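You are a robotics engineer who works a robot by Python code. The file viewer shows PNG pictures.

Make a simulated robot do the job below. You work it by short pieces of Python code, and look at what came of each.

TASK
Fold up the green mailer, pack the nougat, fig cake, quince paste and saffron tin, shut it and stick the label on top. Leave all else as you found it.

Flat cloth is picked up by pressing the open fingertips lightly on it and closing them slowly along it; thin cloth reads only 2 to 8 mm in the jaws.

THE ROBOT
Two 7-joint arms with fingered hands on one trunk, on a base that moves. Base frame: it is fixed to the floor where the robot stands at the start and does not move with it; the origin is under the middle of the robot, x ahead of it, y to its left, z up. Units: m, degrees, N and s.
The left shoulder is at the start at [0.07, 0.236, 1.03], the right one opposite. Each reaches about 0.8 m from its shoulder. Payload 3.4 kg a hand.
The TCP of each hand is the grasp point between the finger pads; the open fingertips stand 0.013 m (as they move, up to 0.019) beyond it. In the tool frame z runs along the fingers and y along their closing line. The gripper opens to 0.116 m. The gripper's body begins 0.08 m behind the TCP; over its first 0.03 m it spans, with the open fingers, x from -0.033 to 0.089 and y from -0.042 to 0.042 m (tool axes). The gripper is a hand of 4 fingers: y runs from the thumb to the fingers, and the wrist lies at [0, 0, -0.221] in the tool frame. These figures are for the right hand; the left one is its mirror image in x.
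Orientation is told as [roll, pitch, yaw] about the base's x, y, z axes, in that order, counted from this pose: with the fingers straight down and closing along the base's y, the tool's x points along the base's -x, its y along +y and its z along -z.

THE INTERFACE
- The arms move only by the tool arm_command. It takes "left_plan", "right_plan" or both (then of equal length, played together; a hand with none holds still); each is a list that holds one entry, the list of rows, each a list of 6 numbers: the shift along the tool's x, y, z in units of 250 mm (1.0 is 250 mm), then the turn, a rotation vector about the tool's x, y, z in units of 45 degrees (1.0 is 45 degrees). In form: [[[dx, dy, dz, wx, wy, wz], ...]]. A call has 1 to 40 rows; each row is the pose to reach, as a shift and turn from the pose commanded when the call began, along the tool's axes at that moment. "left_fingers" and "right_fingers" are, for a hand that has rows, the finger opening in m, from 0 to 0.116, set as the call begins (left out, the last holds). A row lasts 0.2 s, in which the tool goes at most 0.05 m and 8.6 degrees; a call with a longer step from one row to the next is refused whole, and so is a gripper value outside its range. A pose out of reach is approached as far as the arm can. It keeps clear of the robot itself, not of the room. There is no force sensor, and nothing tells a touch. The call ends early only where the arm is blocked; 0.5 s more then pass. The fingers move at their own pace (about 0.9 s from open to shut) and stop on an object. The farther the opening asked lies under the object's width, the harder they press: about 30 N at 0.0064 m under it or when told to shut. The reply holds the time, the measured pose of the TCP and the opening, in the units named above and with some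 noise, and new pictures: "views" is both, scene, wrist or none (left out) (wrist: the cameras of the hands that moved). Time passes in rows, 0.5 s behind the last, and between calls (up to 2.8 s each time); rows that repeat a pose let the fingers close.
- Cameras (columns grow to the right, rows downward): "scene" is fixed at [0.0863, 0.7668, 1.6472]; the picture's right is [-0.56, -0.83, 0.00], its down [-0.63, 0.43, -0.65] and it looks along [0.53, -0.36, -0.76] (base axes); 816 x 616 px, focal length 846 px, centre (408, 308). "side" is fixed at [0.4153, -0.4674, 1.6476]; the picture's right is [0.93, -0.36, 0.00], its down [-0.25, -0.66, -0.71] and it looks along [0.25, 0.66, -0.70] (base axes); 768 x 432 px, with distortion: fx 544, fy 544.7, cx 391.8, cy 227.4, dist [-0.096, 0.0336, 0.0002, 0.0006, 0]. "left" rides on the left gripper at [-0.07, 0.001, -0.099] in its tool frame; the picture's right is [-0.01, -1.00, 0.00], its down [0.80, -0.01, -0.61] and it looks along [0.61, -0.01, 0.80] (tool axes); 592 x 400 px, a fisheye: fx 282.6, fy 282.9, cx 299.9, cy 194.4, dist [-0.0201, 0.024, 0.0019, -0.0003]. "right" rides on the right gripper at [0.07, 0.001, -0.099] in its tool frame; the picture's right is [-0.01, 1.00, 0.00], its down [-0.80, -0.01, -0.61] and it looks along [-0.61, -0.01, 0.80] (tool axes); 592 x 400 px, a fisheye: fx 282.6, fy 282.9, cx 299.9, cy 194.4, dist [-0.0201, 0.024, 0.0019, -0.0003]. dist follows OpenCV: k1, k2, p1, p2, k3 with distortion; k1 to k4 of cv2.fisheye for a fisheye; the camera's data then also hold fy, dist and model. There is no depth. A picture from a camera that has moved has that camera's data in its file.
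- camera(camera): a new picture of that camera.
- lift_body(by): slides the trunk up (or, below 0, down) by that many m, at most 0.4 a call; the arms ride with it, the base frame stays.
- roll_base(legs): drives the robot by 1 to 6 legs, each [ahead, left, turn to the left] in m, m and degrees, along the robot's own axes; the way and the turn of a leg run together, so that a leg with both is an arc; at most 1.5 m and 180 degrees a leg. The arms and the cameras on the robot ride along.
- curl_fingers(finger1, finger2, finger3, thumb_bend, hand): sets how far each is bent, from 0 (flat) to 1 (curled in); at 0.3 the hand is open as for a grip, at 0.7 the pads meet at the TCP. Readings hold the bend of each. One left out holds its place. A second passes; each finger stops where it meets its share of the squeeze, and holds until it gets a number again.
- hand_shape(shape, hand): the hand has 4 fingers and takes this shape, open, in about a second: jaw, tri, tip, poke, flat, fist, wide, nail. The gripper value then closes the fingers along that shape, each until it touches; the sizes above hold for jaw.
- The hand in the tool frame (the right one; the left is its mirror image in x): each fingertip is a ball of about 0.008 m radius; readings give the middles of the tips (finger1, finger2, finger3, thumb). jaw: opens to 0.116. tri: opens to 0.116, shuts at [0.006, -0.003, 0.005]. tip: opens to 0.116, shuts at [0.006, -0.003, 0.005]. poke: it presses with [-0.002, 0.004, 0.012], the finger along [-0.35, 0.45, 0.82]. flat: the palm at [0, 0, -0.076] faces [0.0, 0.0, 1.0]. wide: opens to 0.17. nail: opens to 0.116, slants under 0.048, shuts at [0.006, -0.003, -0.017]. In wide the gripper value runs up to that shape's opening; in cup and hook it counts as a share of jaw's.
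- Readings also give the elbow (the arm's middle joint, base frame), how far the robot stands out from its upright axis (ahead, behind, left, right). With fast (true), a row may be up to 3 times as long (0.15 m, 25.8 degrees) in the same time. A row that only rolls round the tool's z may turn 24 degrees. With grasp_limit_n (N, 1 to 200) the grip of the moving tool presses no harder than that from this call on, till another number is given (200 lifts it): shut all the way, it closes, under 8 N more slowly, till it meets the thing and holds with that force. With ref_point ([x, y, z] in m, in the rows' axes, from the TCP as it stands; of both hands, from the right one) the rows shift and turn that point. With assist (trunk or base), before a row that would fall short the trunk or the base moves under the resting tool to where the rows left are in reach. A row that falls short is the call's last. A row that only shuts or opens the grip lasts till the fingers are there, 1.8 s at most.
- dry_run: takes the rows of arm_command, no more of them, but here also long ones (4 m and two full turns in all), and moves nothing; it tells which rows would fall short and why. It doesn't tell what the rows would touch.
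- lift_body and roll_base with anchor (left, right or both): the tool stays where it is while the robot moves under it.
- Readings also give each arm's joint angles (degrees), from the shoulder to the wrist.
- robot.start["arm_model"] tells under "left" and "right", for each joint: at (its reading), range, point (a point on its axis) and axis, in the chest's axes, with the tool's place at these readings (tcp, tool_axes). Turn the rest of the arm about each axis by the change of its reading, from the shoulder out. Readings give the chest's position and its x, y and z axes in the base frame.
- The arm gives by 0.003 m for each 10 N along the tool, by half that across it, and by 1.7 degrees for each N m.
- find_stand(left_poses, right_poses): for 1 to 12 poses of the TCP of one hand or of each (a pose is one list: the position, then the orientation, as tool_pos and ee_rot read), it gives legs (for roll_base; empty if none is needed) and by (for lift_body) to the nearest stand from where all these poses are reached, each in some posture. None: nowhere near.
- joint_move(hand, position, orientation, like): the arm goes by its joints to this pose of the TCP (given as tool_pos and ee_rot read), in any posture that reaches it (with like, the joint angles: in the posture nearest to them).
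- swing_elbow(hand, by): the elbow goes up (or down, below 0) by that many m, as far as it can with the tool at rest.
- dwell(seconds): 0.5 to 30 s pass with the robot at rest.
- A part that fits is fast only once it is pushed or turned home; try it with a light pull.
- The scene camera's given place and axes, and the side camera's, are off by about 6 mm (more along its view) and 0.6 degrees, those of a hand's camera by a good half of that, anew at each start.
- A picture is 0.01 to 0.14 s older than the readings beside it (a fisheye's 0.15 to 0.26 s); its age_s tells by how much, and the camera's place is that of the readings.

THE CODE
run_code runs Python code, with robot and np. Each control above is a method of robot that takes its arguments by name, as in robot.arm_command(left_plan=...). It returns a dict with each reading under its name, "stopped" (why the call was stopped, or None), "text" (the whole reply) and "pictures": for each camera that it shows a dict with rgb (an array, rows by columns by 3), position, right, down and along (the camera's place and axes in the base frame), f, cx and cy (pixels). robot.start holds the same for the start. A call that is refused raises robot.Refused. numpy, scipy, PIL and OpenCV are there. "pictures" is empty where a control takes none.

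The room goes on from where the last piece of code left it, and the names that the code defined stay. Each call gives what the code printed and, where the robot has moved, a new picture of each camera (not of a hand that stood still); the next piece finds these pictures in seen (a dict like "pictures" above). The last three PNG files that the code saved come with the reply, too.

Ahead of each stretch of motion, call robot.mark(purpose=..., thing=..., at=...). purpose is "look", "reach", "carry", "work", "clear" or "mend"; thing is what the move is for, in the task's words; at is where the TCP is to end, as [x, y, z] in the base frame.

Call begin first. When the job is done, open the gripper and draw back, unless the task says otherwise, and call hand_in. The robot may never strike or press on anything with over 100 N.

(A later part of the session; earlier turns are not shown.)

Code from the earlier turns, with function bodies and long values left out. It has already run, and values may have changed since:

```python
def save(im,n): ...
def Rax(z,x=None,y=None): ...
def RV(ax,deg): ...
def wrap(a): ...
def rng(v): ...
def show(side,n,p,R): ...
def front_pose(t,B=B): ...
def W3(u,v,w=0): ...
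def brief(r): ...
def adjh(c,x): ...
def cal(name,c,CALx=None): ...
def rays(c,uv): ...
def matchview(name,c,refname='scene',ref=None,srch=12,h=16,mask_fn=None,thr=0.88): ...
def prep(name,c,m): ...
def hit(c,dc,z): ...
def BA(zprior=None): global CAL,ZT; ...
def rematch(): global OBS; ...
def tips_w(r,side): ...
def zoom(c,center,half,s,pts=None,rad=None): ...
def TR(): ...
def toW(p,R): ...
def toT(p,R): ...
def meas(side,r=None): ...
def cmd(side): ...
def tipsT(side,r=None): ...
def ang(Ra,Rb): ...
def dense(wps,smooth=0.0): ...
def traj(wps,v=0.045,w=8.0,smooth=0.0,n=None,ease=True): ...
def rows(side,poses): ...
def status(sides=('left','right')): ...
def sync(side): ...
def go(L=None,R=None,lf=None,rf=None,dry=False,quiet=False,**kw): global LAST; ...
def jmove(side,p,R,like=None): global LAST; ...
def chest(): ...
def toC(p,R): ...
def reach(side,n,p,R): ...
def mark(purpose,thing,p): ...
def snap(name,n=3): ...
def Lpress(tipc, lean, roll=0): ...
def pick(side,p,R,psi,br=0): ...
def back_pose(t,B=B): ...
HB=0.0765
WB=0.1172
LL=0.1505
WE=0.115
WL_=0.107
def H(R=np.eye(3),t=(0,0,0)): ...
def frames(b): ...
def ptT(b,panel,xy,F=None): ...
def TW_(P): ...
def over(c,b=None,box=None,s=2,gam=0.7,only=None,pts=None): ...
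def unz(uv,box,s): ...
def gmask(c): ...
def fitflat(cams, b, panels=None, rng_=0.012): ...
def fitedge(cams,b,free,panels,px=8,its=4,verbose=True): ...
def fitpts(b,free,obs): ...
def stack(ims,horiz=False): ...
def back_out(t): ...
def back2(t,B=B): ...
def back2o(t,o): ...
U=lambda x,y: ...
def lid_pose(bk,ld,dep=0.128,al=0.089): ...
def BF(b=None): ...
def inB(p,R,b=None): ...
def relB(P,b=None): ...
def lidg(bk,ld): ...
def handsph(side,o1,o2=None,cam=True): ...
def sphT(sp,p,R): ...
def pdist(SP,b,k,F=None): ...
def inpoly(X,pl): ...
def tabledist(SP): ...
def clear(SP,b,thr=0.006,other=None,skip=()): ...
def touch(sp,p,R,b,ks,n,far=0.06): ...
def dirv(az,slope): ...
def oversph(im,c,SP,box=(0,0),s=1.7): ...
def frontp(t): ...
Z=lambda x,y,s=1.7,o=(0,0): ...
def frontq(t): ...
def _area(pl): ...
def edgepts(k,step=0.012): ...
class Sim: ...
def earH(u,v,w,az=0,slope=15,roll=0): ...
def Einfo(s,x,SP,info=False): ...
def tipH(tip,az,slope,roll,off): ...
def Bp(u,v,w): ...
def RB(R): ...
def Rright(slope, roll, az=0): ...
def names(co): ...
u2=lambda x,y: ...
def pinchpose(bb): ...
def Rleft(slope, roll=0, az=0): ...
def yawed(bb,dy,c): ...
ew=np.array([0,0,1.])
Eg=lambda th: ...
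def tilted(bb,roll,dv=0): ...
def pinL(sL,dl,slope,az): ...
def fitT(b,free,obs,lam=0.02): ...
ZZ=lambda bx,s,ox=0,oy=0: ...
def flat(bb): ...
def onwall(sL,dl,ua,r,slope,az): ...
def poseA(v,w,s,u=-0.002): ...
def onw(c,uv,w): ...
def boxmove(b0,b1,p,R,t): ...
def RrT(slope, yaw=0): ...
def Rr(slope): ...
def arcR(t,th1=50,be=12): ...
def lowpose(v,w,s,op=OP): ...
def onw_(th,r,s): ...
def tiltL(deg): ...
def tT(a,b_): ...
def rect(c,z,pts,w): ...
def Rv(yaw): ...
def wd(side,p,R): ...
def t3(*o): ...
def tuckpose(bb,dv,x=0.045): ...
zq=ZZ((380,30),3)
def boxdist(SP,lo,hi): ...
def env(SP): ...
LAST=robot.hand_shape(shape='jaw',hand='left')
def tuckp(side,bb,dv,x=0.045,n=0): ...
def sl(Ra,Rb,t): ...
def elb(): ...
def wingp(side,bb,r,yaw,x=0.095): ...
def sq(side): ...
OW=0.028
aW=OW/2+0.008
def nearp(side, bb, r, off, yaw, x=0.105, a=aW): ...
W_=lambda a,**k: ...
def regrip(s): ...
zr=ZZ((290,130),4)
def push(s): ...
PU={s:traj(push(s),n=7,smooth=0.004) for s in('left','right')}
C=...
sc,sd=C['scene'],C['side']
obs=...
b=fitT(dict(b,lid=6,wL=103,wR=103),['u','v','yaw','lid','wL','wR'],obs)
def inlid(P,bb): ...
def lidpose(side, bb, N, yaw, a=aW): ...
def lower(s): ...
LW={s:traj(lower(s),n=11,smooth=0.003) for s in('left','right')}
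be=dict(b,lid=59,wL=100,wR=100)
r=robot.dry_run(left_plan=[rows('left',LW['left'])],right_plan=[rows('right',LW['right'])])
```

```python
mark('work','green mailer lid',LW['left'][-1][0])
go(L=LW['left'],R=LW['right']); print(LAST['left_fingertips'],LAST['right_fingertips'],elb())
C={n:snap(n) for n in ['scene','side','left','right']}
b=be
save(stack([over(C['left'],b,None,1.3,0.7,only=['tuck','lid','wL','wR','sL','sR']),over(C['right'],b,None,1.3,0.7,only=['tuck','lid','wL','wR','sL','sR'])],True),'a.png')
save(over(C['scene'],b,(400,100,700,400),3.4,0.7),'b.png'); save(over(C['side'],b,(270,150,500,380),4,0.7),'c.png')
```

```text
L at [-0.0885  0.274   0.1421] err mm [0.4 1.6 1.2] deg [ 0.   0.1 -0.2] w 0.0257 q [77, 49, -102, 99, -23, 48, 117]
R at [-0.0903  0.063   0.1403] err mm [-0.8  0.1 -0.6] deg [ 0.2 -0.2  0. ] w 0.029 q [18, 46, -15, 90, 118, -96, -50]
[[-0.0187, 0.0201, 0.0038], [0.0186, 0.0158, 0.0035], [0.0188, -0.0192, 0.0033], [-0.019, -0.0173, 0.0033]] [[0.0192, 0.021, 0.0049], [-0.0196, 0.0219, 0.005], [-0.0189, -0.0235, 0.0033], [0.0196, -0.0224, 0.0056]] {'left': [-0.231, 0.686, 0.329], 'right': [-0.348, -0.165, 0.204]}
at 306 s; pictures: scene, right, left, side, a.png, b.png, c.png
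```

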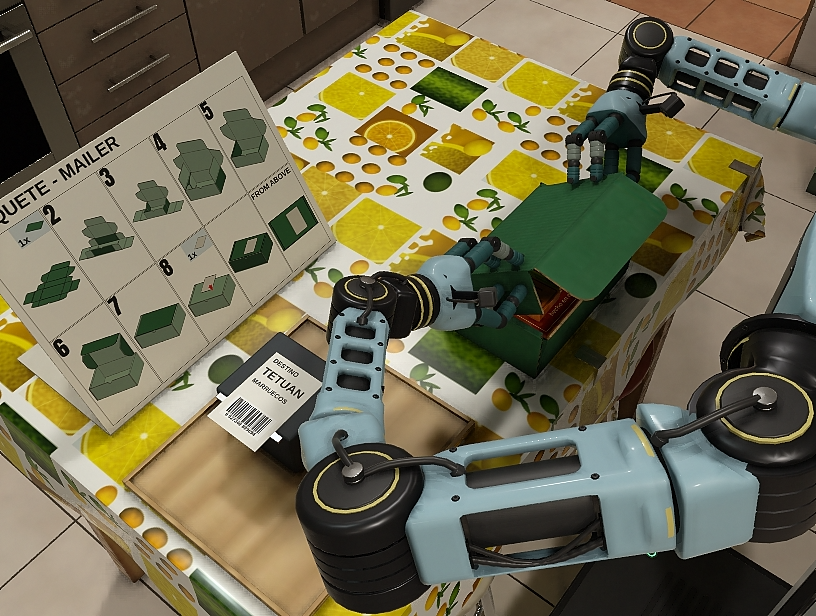

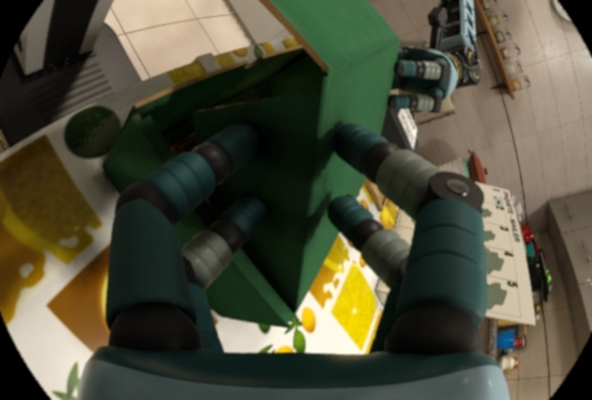

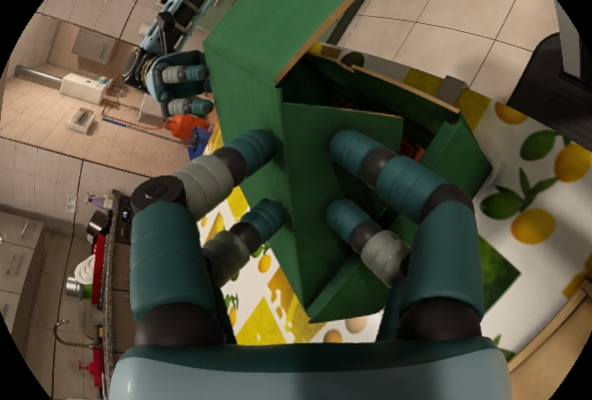

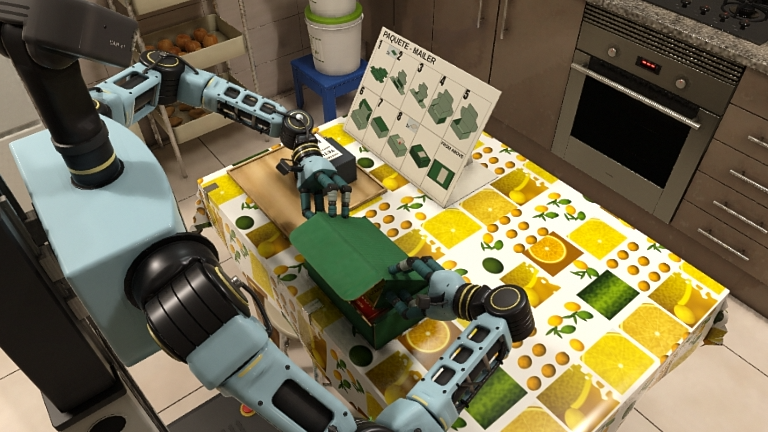

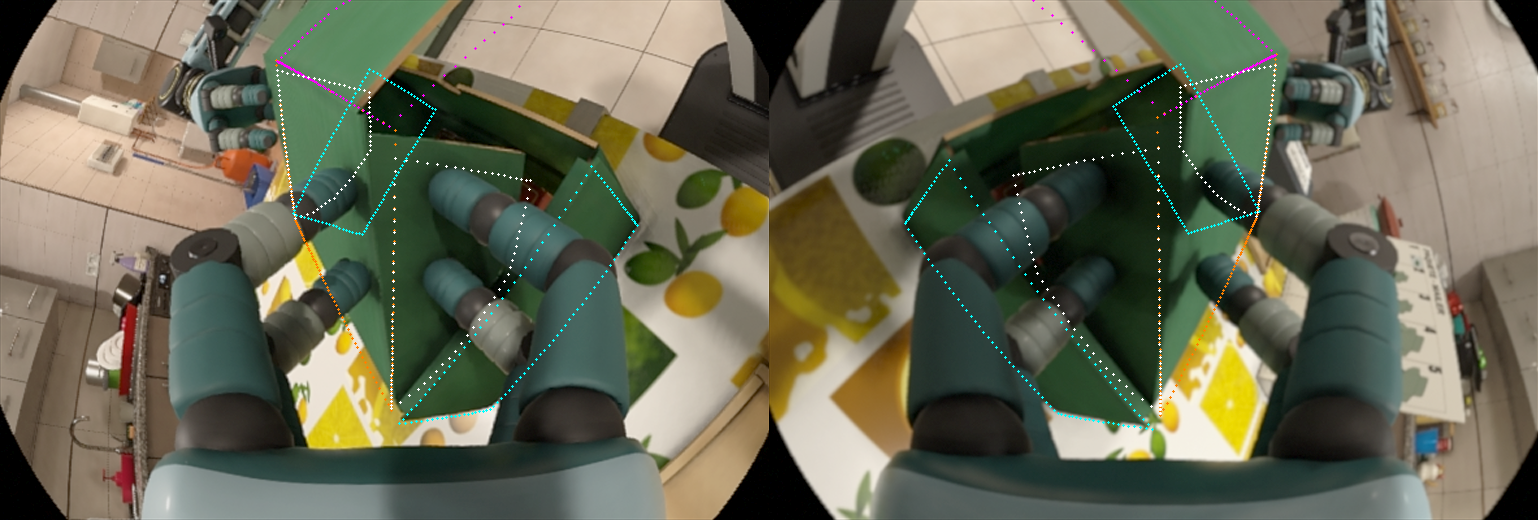

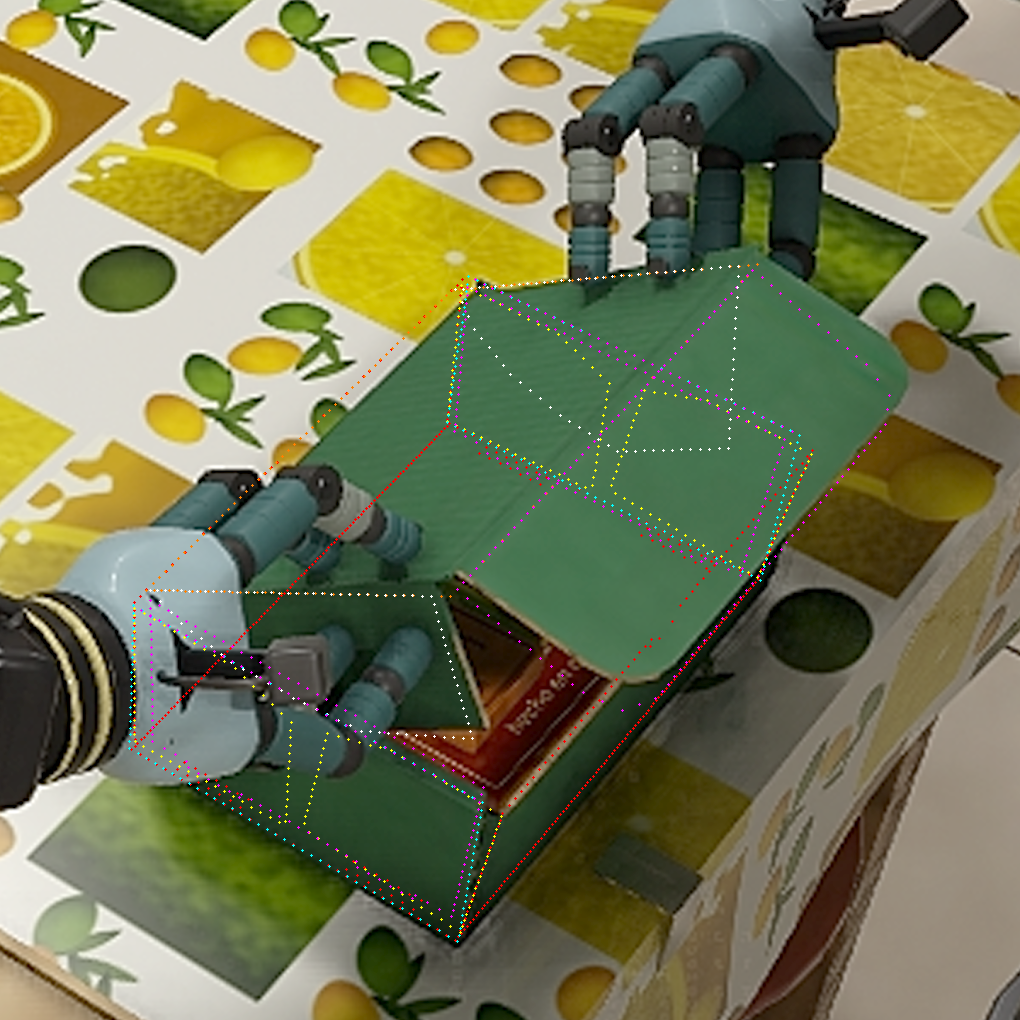

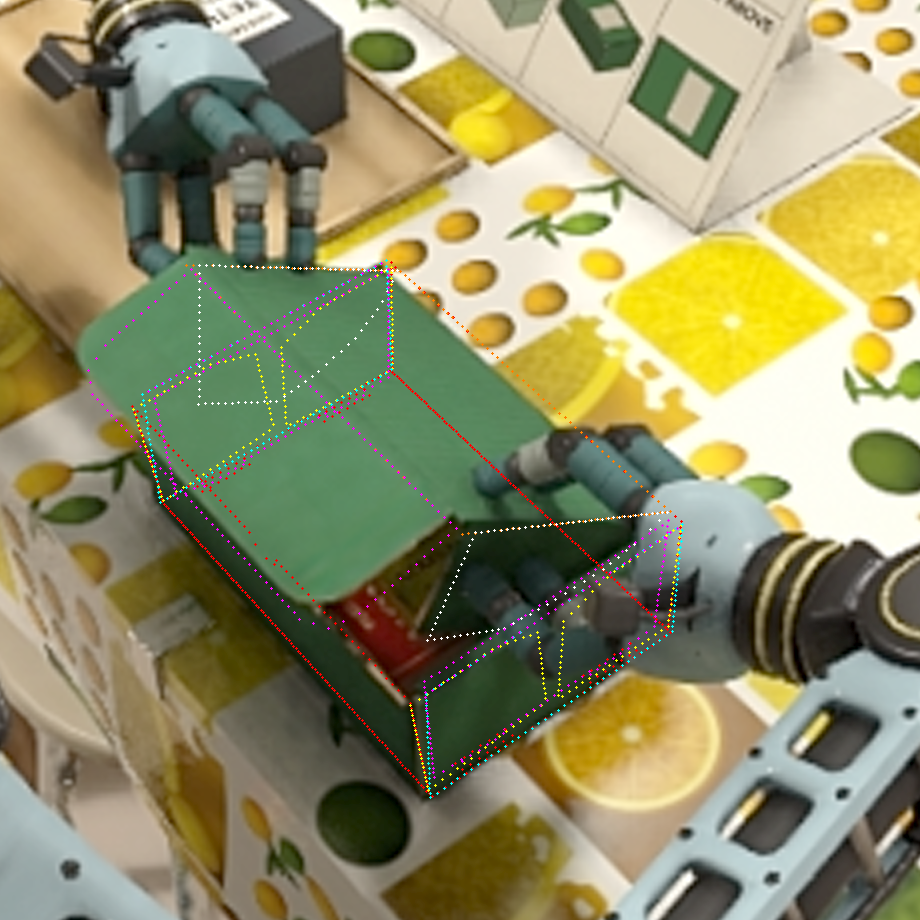

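```python
zs2=ZZ((400,100),3.4); zr2=ZZ((270,150),4); sc,sd=C['scene'],C['side']
obs=[(sc,'base',(-HB,WB),zs2(457,942)),(sc,'lid',(LL,WL_),zs2(452,574)),(sc,'lid',(LL,-WL_),zs2(757,248)),(sc,'lid',(0,-WL_),zs2(476,286)),(sc,'wL',(0.116,0.075),zs2(486,727)),(sc,'front',(-0.083,WE),zs2(501,812)),
 (sd,'lid',(LL,-WL_),zr2(458,518)),(sd,'lid',(LL,WL_),zr2(188,249)),(sd,'lid',(0,WL_),zr2(386,266)),(sd,'base',(-HB,-WB),zr2(428,795)),(sd,'front',(-0.083,-WE),zr2(410,702))]
b=fitT(dict(b,lid=52,back=91),['u','v','yaw','lid','back','wL'],obs)
b=fitedge([C['side'],C['scene']],b,['tuck'],['tuck'],px=5)
BX=dict(b); eu=RB(np.eye(3))[:,0]; ev=RB(np.eye(3))[:,1]
for s in('left','right'): print(s,inlid(tipsT(s),b).round(4).tolist())
save(stack([over(C['left'],b,None,1.3,0.7,only=['tuck','lid','wL','wR','sL','sR']),over(C['right'],b,None,1.3,0.7,only=['tuck','lid','wL','wR','sL','sR'])],True),'a.png')
save(over(C['scene'],b,(400,100,700,400),3.4,0.7),'b.png')
print(relB(ptT(b,'lid',(LL,0))[0]),relB(ptT(b,'tuck',(0.075,0))[0]),relB(ptT(b,'lid',(0,0))[0]))
```

```text
{'u': -0.0774, 'v': 0.1677, 'yaw': -0.4, 'lid': 50.5, 'back': 92.2, 'wL': 99.8} res [-0.8 -0.4 -0.6  0.6  1.3 -1.  -3.1  2.9  0.3  0.2  0.2  0.4  0.8  0.2 -0.6 -0.1  1.4  2.4  0.3  0.4 -0.6  0.3]
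{'tuck': 51.4} n 63 mad px 1.00
left [[0.1223, 0.0943, -0.0092], [0.0848, 0.0964, -0.0083], [0.0822, 0.1114, 0.0232], [0.12, 0.1105, 0.0244]]
right [[0.1221, -0.0916, -0.0078], [0.0835, -0.0909, -0.0118], [0.0807, -0.1116, 0.0286], [0.1191, -0.1093, 0.0317]]
[-0.0467  0.      0.1759] [-0.1194  0.      0.1576] [0.0732 0.     0.0849]
at 306 s; pictures: a.png, b.png
```

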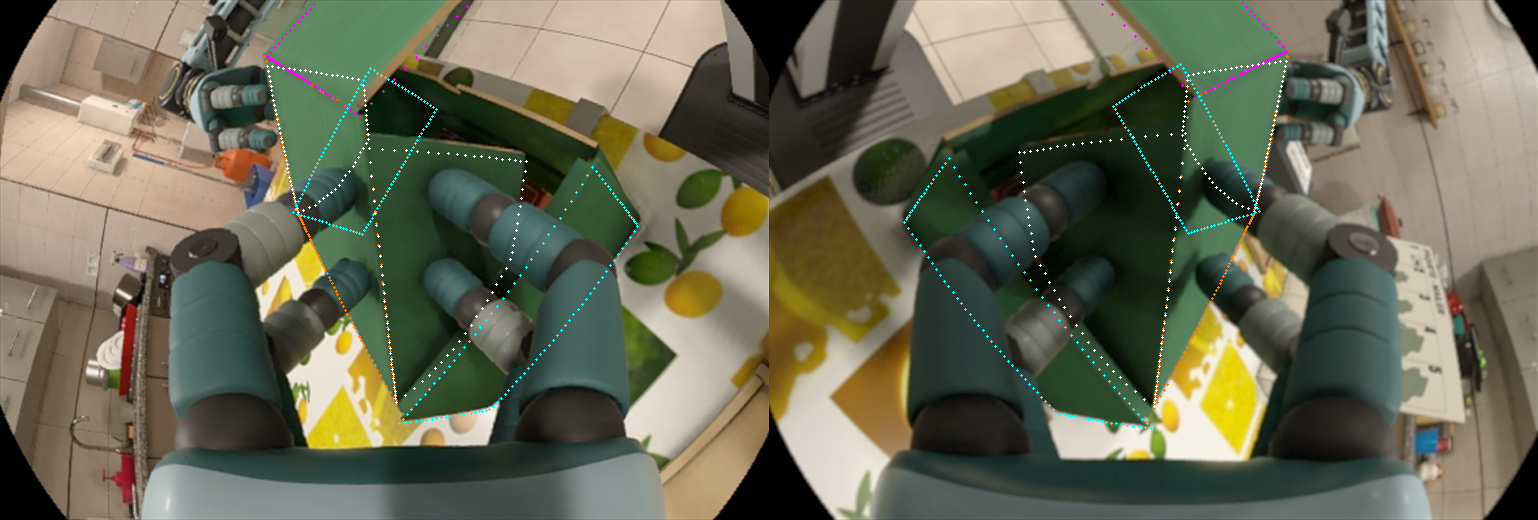

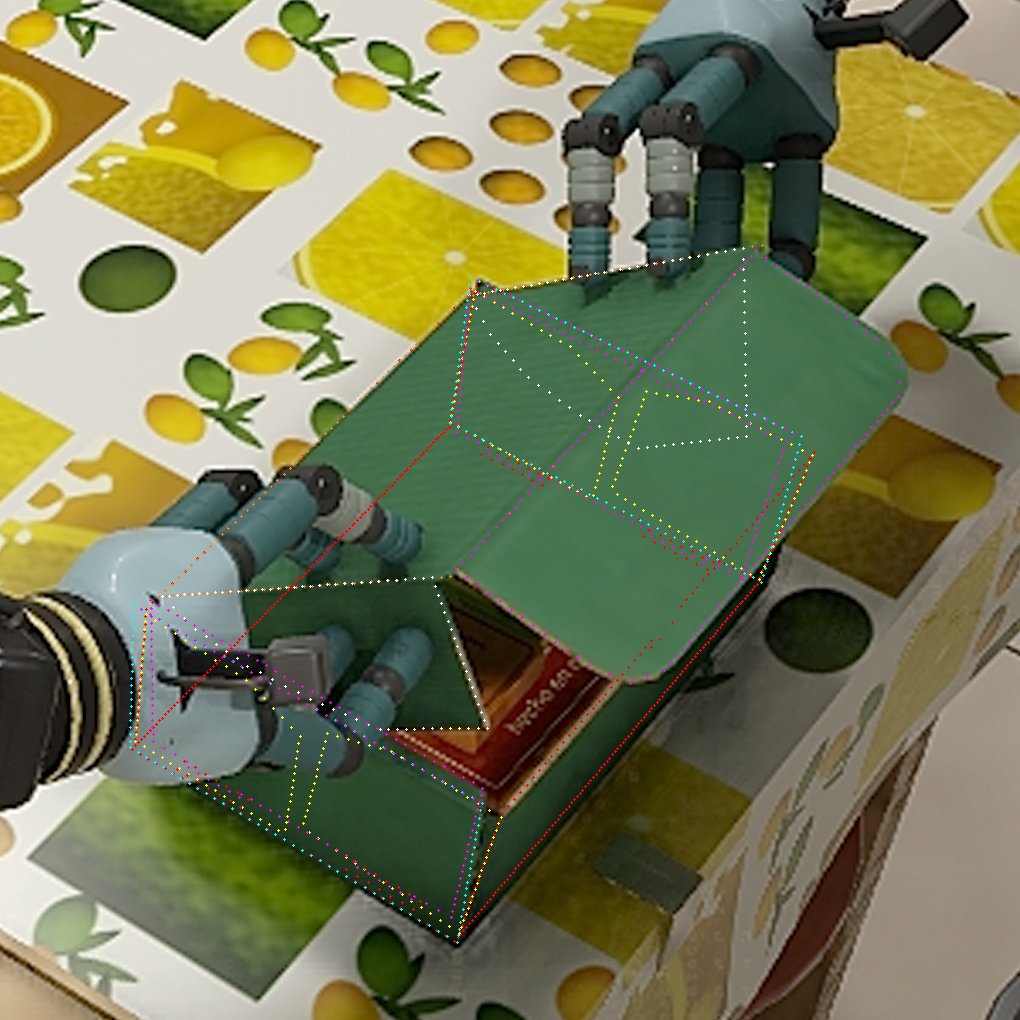

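```python
OC=0.052; aC=OC/2+0.008
def corner(bb,r,gap,v=0.0,off=0.009,sl_=None):
    # near tips on the tuck at r; far tips 'gap' above the lid (or given slope)
    F=frames(bb); N=F['tuck'][:3,:3]@np.array([r,v,-off])+F['tuck'][:3,3]
    Fl=F['lid'][:3,:3]; Nl=(N-F['lid'][:3,3])@Fl
    if sl_ is None:
        dn=-(0.009+gap)-Nl[2]; d=Fl@np.array([-np.sqrt((2*aC)**2-dn**2),0,dn])/(2*aC)
    else: d=np.sin(np.radians(sl_))*eu+np.cos(np.radians(sl_))*ew
    z=np.cross(ev,d); z*=-np.sign(z[2])
    return N+aC*d-0.005*z,Rax(z,x=ev)
slope=lambda R:np.degrees(np.arctan2(-R[2,2],R[:,2]@eu))
b0=dict(b,wL=89,wR=89)
ST_=[(52.7,52,92),(53.5,65,92),(54.5,80,91.5),(56,95,91),(57.5,111,90)]
mk=lambda a,ph,bk:dict(b0,lid=a-(bk-90),tuck=ph,back=bk)
TK=[corner(mk(*s),0.049,0.004,v=-0.012,off=0.008) for s in ST_]
for s,(p,R) in zip(ST_,TK): print(s,relB(p).round(3),round(slope(R)),relB(ptT(mk(*s),'tuck',(0.075,0))[0]).round(3),clear(sphT(handsph('right',OC),p,R),mk(*s),0.006),round(wd('right',p,R),3))
pR,RR=cmd('right'); pL,RL=cmd('left')
pA,RA=corner(mk(*ST_[0]),0.049,0.006,v=-0.012,off=0.013)
wR=[(pR,RR),(pR-0.022*RR[:,2]+[0,0,0.018],sl(RR,RA,0.1)),(Bp(-0.03,-0.115,0.205),sl(RR,RA,0.5)),(pA+[0,-0.03,0.022],sl(RR,RA,0.93)),(pA,RA)]
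tR_=traj(wR,smooth=0.008,v=0.03)
# left: pivot about its far tips so that the near tips leave the wing
Fl=frames(b)['lid'][:3,:3]; far=tipsT('left')[:2].mean(0)+(pL-meas('left')[0])
def pivL(deg): Q=RV(Fl[:,0],deg); return far+Q@(pL-far),Q@RL
for dg in(-14,14): print(dg,inlid(pivL(dg)[0]+pivL(dg)[1]@np.array([0,-0.018,0.004]),b).round(4))
for p,R in tR_: print(relB(p).round(3),clear(sphT(handsph('right',OC),p,R),b0,0.008,sphT(handsph('left',0.024),pL,RL)))
r=robot.dry_run(right_plan=[rows('right',tR_+traj(TK,v=0.01,w=5))]); print(r['text'][:300])
```

```text
(52.7, 52, 92) [-0.062 -0.012  0.18 ] 84 [-0.119  0.     0.157] {'lid': (4.0, 0), 'tuck': (-1.0, 48)} 0.297
(53.5, 65, 92) [-0.063 -0.012  0.172] 74 [-0.113 -0.     0.139] {'lid': (4.0, 0), 'tuck': (-1.0, 48)} 0.262
(54.5, 80, 91.5) [-0.06  -0.012  0.163] 64 [-0.102 -0.     0.12 ] {'lid': (4.0, 0), 'tuck': (-1.0, 32)} 0.234
(56, 95, 91) [-0.055 -0.012  0.153] 57 [-0.086  0.     0.104] {'lid': (4.0, 0), 'tuck': (-1.0, 32)} 0.224
(57.5, 111, 90) [-0.042 -0.012  0.142] 58 [-0.065 -0.     0.092] {'lid': (4.0, 0), 'tuck': (-1.0, 32)} 0.237
-14 [0.1005 0.116  0.0205]
14 [0.1005 0.1002 0.0277]
[-0.009 -0.113  0.151] {'wR': (5.6, 32)}
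[-0.007 -0.124  0.168] {}
[-0.012 -0.122  0.176] {}
[-0.017 -0.12   0.184] {}
[-0.021 -0.119  0.191] {}
[-0.026 -0.117  0.199] {}
[-0.031 -0.112  0.205] {}
[-0.037 -0.099  0.205] {}
[-0.043 -0.086  0.205] {'tuck': (7.2, 48)}
[-0.049 -0.072  0.206] {}
[-0.056 -0.059  0.206] {}
[-0.062 -0.045  0.206] {}
[-0.063 -0.023  0.192] {}
[-0.063 -0.012  0.184] {'lid': (6.5, 0), 'tuck': (3.6, 48)}
right hand would fall short: row 20, 21 (row 20: joint 4 at its end (1 is at the shoulder); short by 0.005 m and 3.0 degrees; another posture of the arm reaches the last pose; with assist the robot looks for a place from which the rows are in reach)
right fingertips at the last pose, as now bent (ba
at 306 s; pictures: scene, side
```

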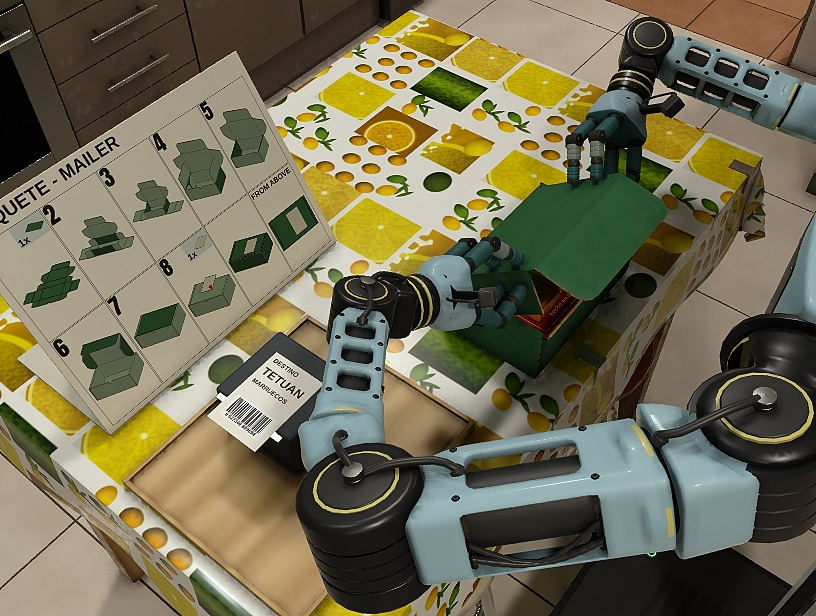

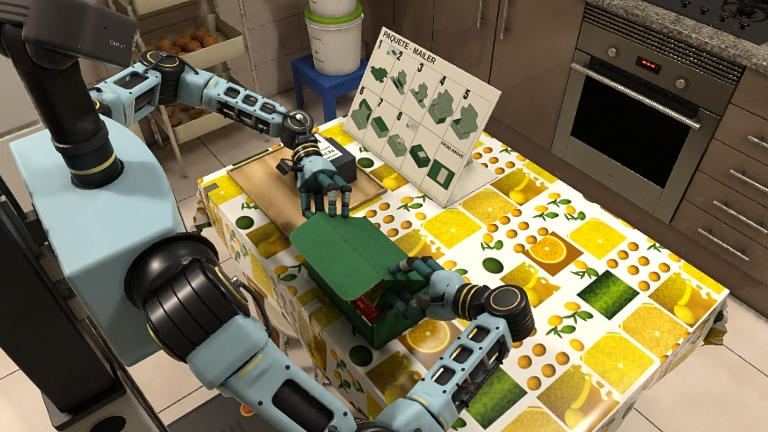

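```python
OC=0.086; aC=OC/2+0.008
TK=[corner(mk(*s),0.049,0.004,v=-0.012,off=0.008) for s in ST_]
for s,(p,R) in zip(ST_,TK): print(s,relB(p).round(3),round(slope(R)),relB(ptT(mk(*s),'tuck',(0.075,0))[0]).round(3),clear(sphT(handsph('right',OC),p,R),mk(*s),0.006),round(wd('right',p,R),3))
pA,RA=corner(mk(*ST_[0]),0.049,0.007,v=-0.012,off=0.014)
wR=[(pR,RR),(pR-0.026*RR[:,2]+[0,0,0.016],sl(RR,RA,0.08)),(Bp(-0.025,-0.128,0.205),sl(RR,RA,0.55)),(pA+[0,-0.035,0.026],sl(RR,RA,0.95)),(pA,RA)]
tR_=traj(wR,smooth=0.008,v=0.03)
pLv=pivL(-17)
for i,(p,R) in enumerate(tR_): print(relB(p).round(3),clear(sphT(handsph('right',min(OC,0.05+0.025*i)),p,R),b0,0.008,sphT(handsph('left',0.024),*pLv)))
print(clear(sphT(handsph('right',OC),*TK[-1]),mk(*ST_[-1]),0.008,sphT(handsph('left',0.024),*pLv)))
r=robot.dry_run(right_plan=[rows('right',tR_+traj(TK,v=0.01,w=5))],left_plan=[rows('left',traj([cmd('left'),pLv],n=len(tR_)+len(traj(TK,v=0.01,w=5))))]); print(r['text'][:300])
```

```text
(52.7, 52, 92) [-0.044 -0.012  0.167] 100 [-0.119  0.     0.157] {'lid': (4.0, 0), 'tuck': (-1.0, 48)} 0.369
(53.5, 65, 92) [-0.043 -0.012  0.159] 95 [-0.113 -0.     0.139] {'lid': (4.0, 0), 'tuck': (-1.0, 48)} 0.351
(54.5, 80, 91.5) [-0.038 -0.012  0.149] 90 [-0.102 -0.     0.12 ] {'lid': (4.0, 0), 'tuck': (-1.0, 48)} 0.338
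(56, 95, 91) [-0.03  -0.012  0.139] 86 [-0.086  0.     0.104] {'lid': (4.0, 0), 'tuck': (-1.0, 48)} 0.334
(57.5, 111, 90) [-0.018 -0.012  0.129] 85 [-0.065 -0.     0.092] {'lid': (4.0, 0), 'tuck': (-1.0, 48)} 0.343
[-0.009 -0.114  0.151] {'wR': (7.1, 32)}
[-0.006 -0.128  0.168] {}
[-0.009 -0.128  0.174] {}
[-0.013 -0.128  0.181] {}
[-0.016 -0.128  0.187] {}
[-0.019 -0.128  0.193] {}
[-0.022 -0.128  0.2  ] {}
[-0.026 -0.125  0.205] {}
[-0.03  -0.11   0.204] {}
[-0.034 -0.094  0.202] {}
[-0.038 -0.079  0.201] {}
[-0.042 -0.063  0.2  ] {}
[-0.045 -0.046  0.197] {}
[-0.046 -0.023  0.181] {}
[-0.046 -0.012  0.173] {'lid': (7.4, 0), 'tuck': (4.6, 32)}
{'lid': (4.0, 0), 'tuck': (-1.0, 48)}
every row is in reach
left fingertips at the last pose, as now bent (base frame): [[0.581, 0.287, 0.915], [0.609, 0.299, 0.893], [0.589, 0.316, 0.87], [0.559, 0.308, 0.892]]
right fingertips at the last pose, as now bent (base frame): [[0.63, 0.212, 0.876], [0.641, 0.176, 0.876], [0.598, 0.162, 0.87
at 306 s; pictures: scene, side
```

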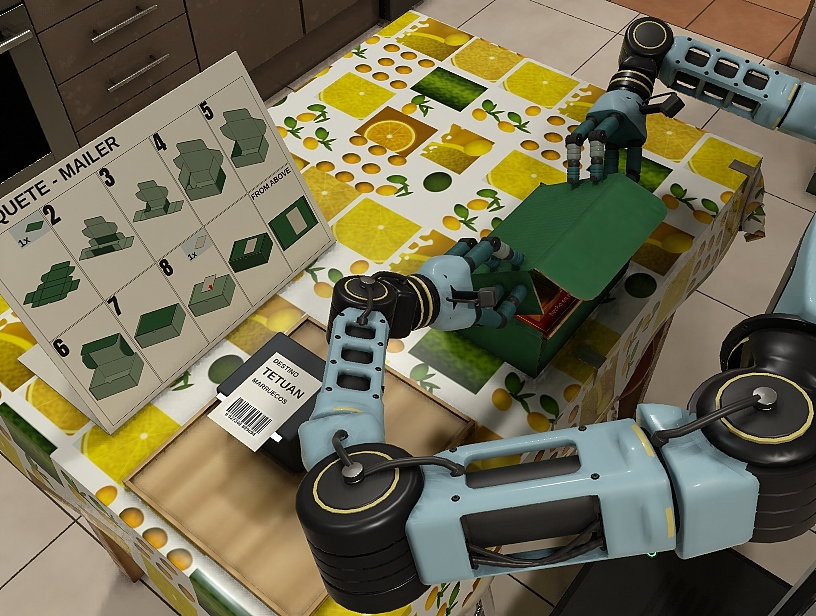

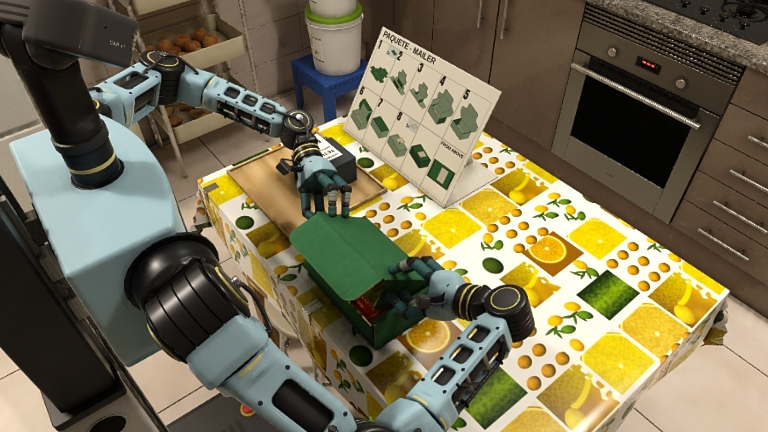

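```python
pA2=pA+[0,0,0.005]
wR[-1]=(pA2,RA); wR[-2]=(pA2+[0,-0.035,0.022],sl(RR,RA,0.95))
tR_=traj(wR,smooth=0.008,v=0.03)
print(clear(sphT(handsph('right',0.062),pA2,RA),b0,0.012))
mark('reach','green mailer tuck flap',pA2)
go(L=traj([cmd('left'),pLv],n=3),R=tR_,rf=0.062); print(elb())
C={n:snap(n) for n in ['scene','side','left','right']}
b=b0
save(stack([over(C['left'],b,None,1.3,0.7,only=['tuck','lid','wL','wR','sL','sR','front']),over(C['right'],b,None,1.3,0.7,only=['tuck','lid','wL','wR','sL','sR','front'])],True),'a.png')
save(over(C['scene'],b,(400,100,700,400),3.4,0.7),'b.png'); save(over(C['side'],b,(270,150,500,380),4,0.7),'c.png')
```

```text
{'lid': (6.0, 0), 'tuck': (4.5, 32)}
L at [-0.0867  0.2786  0.1452] err mm [-0.1  2.3  1.2] deg [-0.1 -0.1  0.1] w 0.0286 q [88, 41, -107, 93, -31, 59, 128]
R at [-0.1245  0.1562  0.1774] err mm [-0.9  0.1 -0.5] deg [-0.3  0.   0.1] w 0.0614 q [76, 37, -72, 113, 93, -106, 76]
{'left': [-0.202, 0.653, 0.364], 'right': [-0.204, -0.119, 0.331]}
at 310 s; pictures: scene, right, left, side, a.png, b.png, c.png
```

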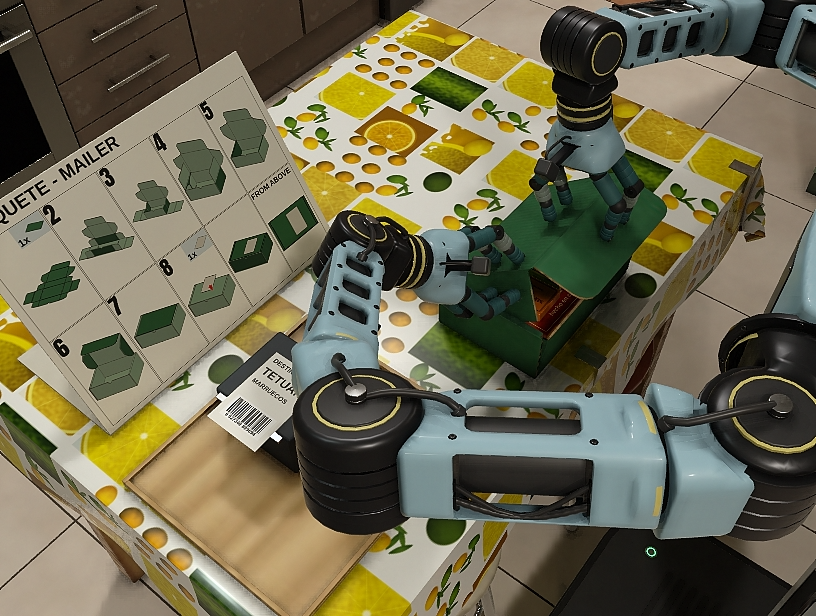

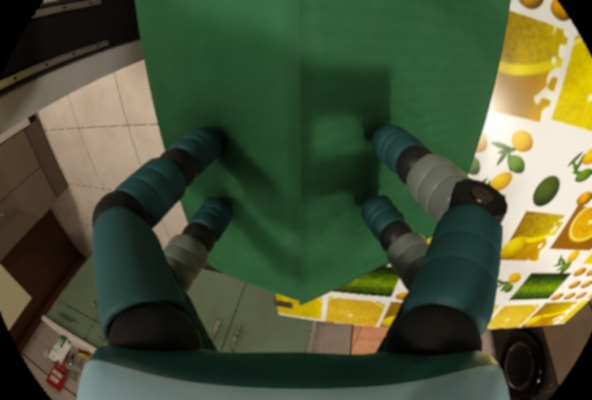

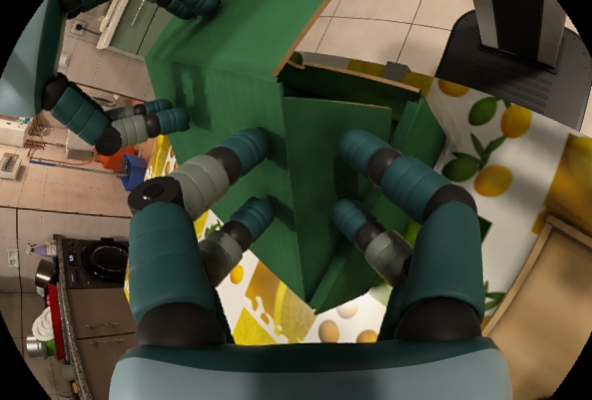

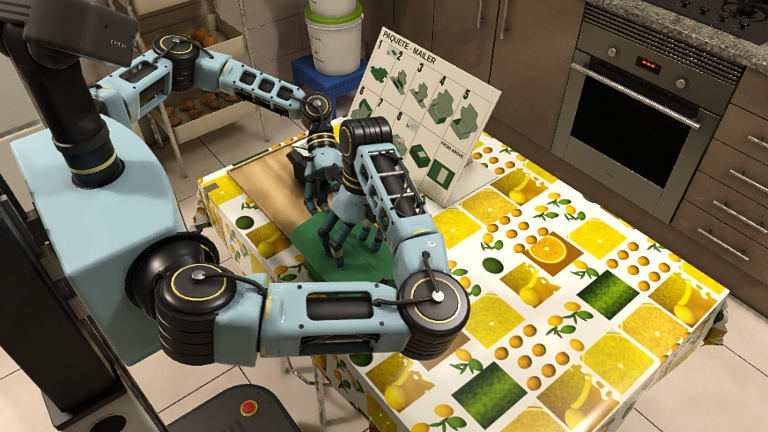

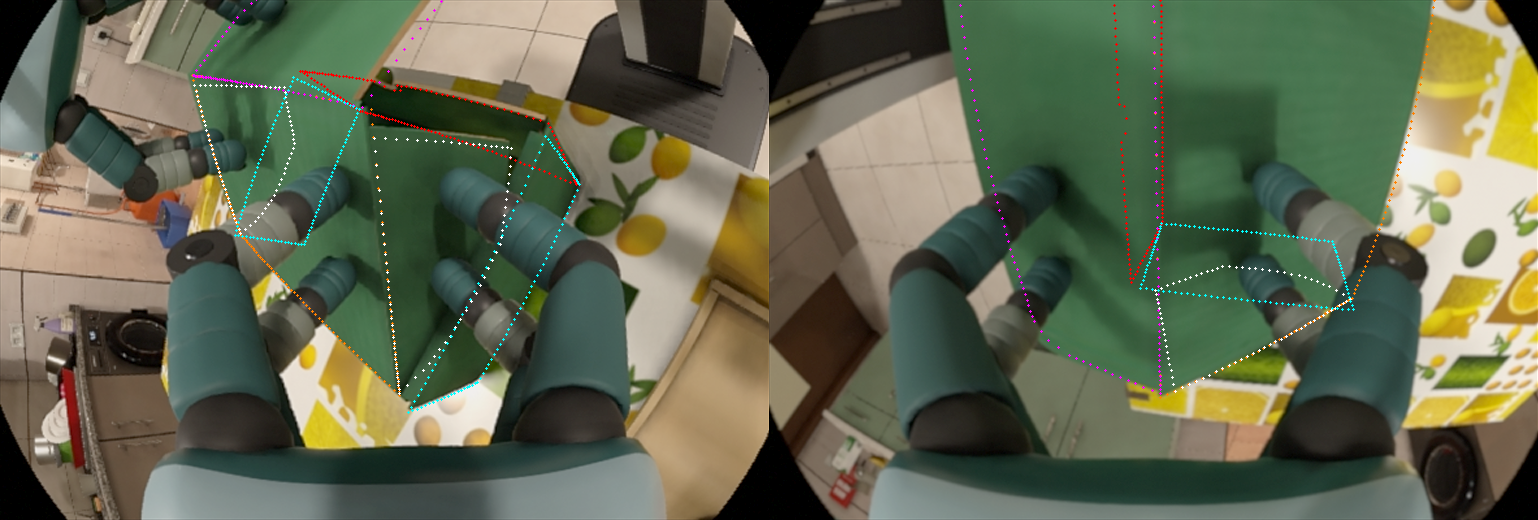

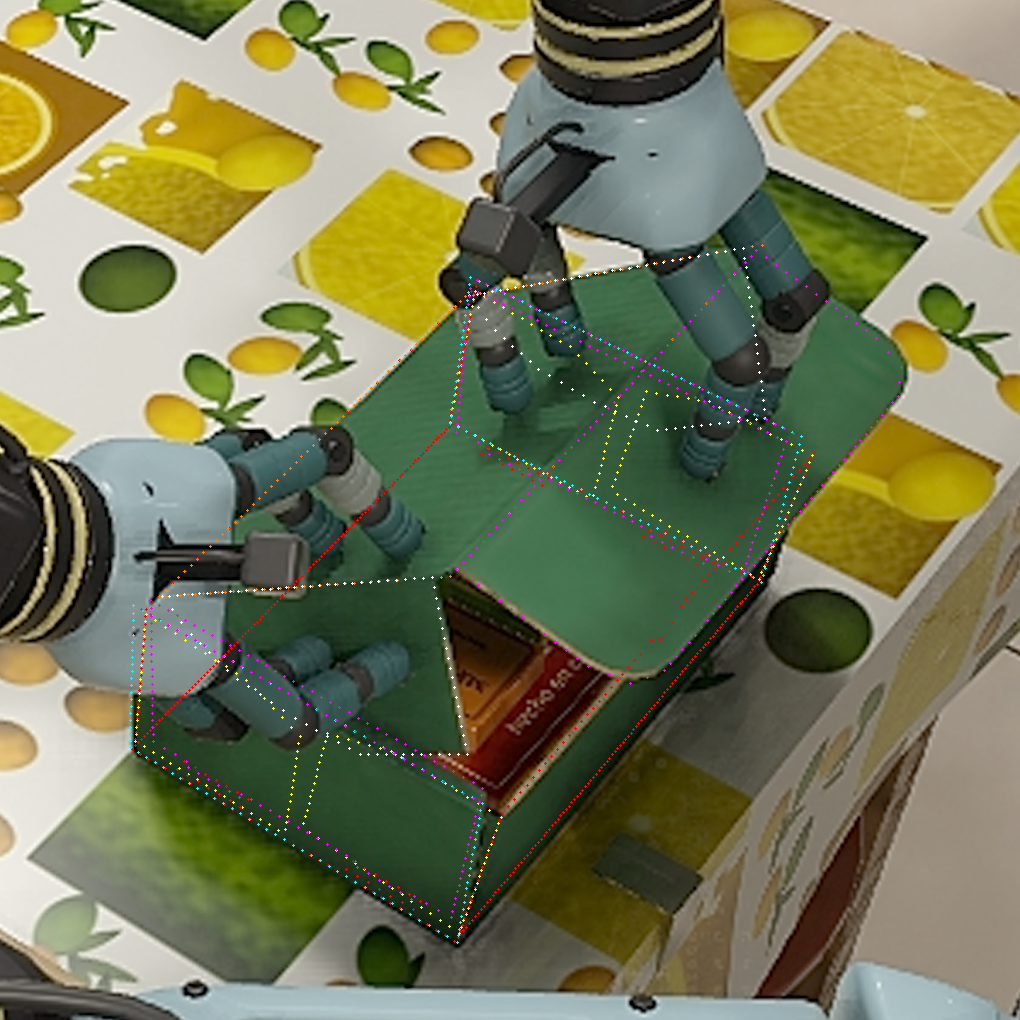

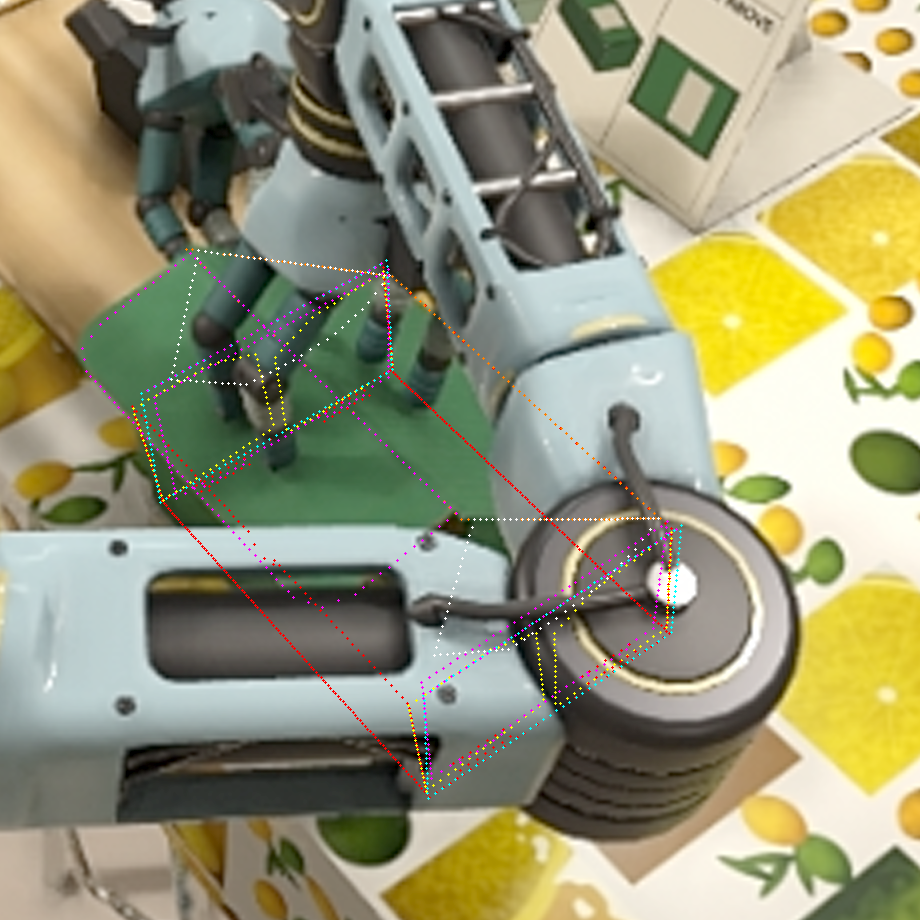

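```python
def aboutHinge(pose,deg,bb):
    F=frames(bb)['lid']; Q=RV(F[:3,1],-deg); return F[:3,3]+Q@(pose[0]-F[:3,3]),Q@pose[1]
pL0=cmd('left')
print(relB(aboutHinge(pL0,4,b)[0])-relB(pL0[0]))
tR_=traj([cmd('right')]+TK,v=0.011,w=5,smooth=0.003); print(len(tR_))
tL_=traj([pL0,aboutHinge(pL0,3.5,b)],n=len(tR_))
mark('work','green mailer tuck flap',tR_[-1][0])
go(L=tL_,R=tR_,rf=OC); print(LAST['right_fingertips'])
C={n:snap(n) for n in ['scene','side','left','right']}
b=mk(*ST_[-1])
save(stack([over(C['left'],b,None,1.3,0.7,only=['tuck','lid','wL','sL','front']),over(C['right'],b,None,1.3,0.7,only=['tuck','lid','sR','front'])],True),'a.png')
save(over(C['scene'],b,(400,100,700,400),3.4,0.7),'b.png')
```

```text
[-0.0039  0.     -0.0059]
7
L at [-0.0906  0.2777  0.1398] err mm [-0.6  1.4  1. ] deg [ 0.  -0.2  0.1] w 0.0283 q [88, 42, -108, 96, -34, 55, 127]
R at [-0.0968  0.1564  0.13  ] err mm [-1.7  0.5  1.4] deg [ 0.1 -0.   0.3] w 0.0851 q [75, 40, -80, 120, 75, -94, 77]
[[0.0191, 0.0472, 0.0055], [-0.0192, 0.0468, 0.0046], [-0.0193, -0.0504, 0.0049], [0.0191, -0.0518, 0.0053]]
at 313 s; pictures: scene, right, left, side, a.png, b.png
```

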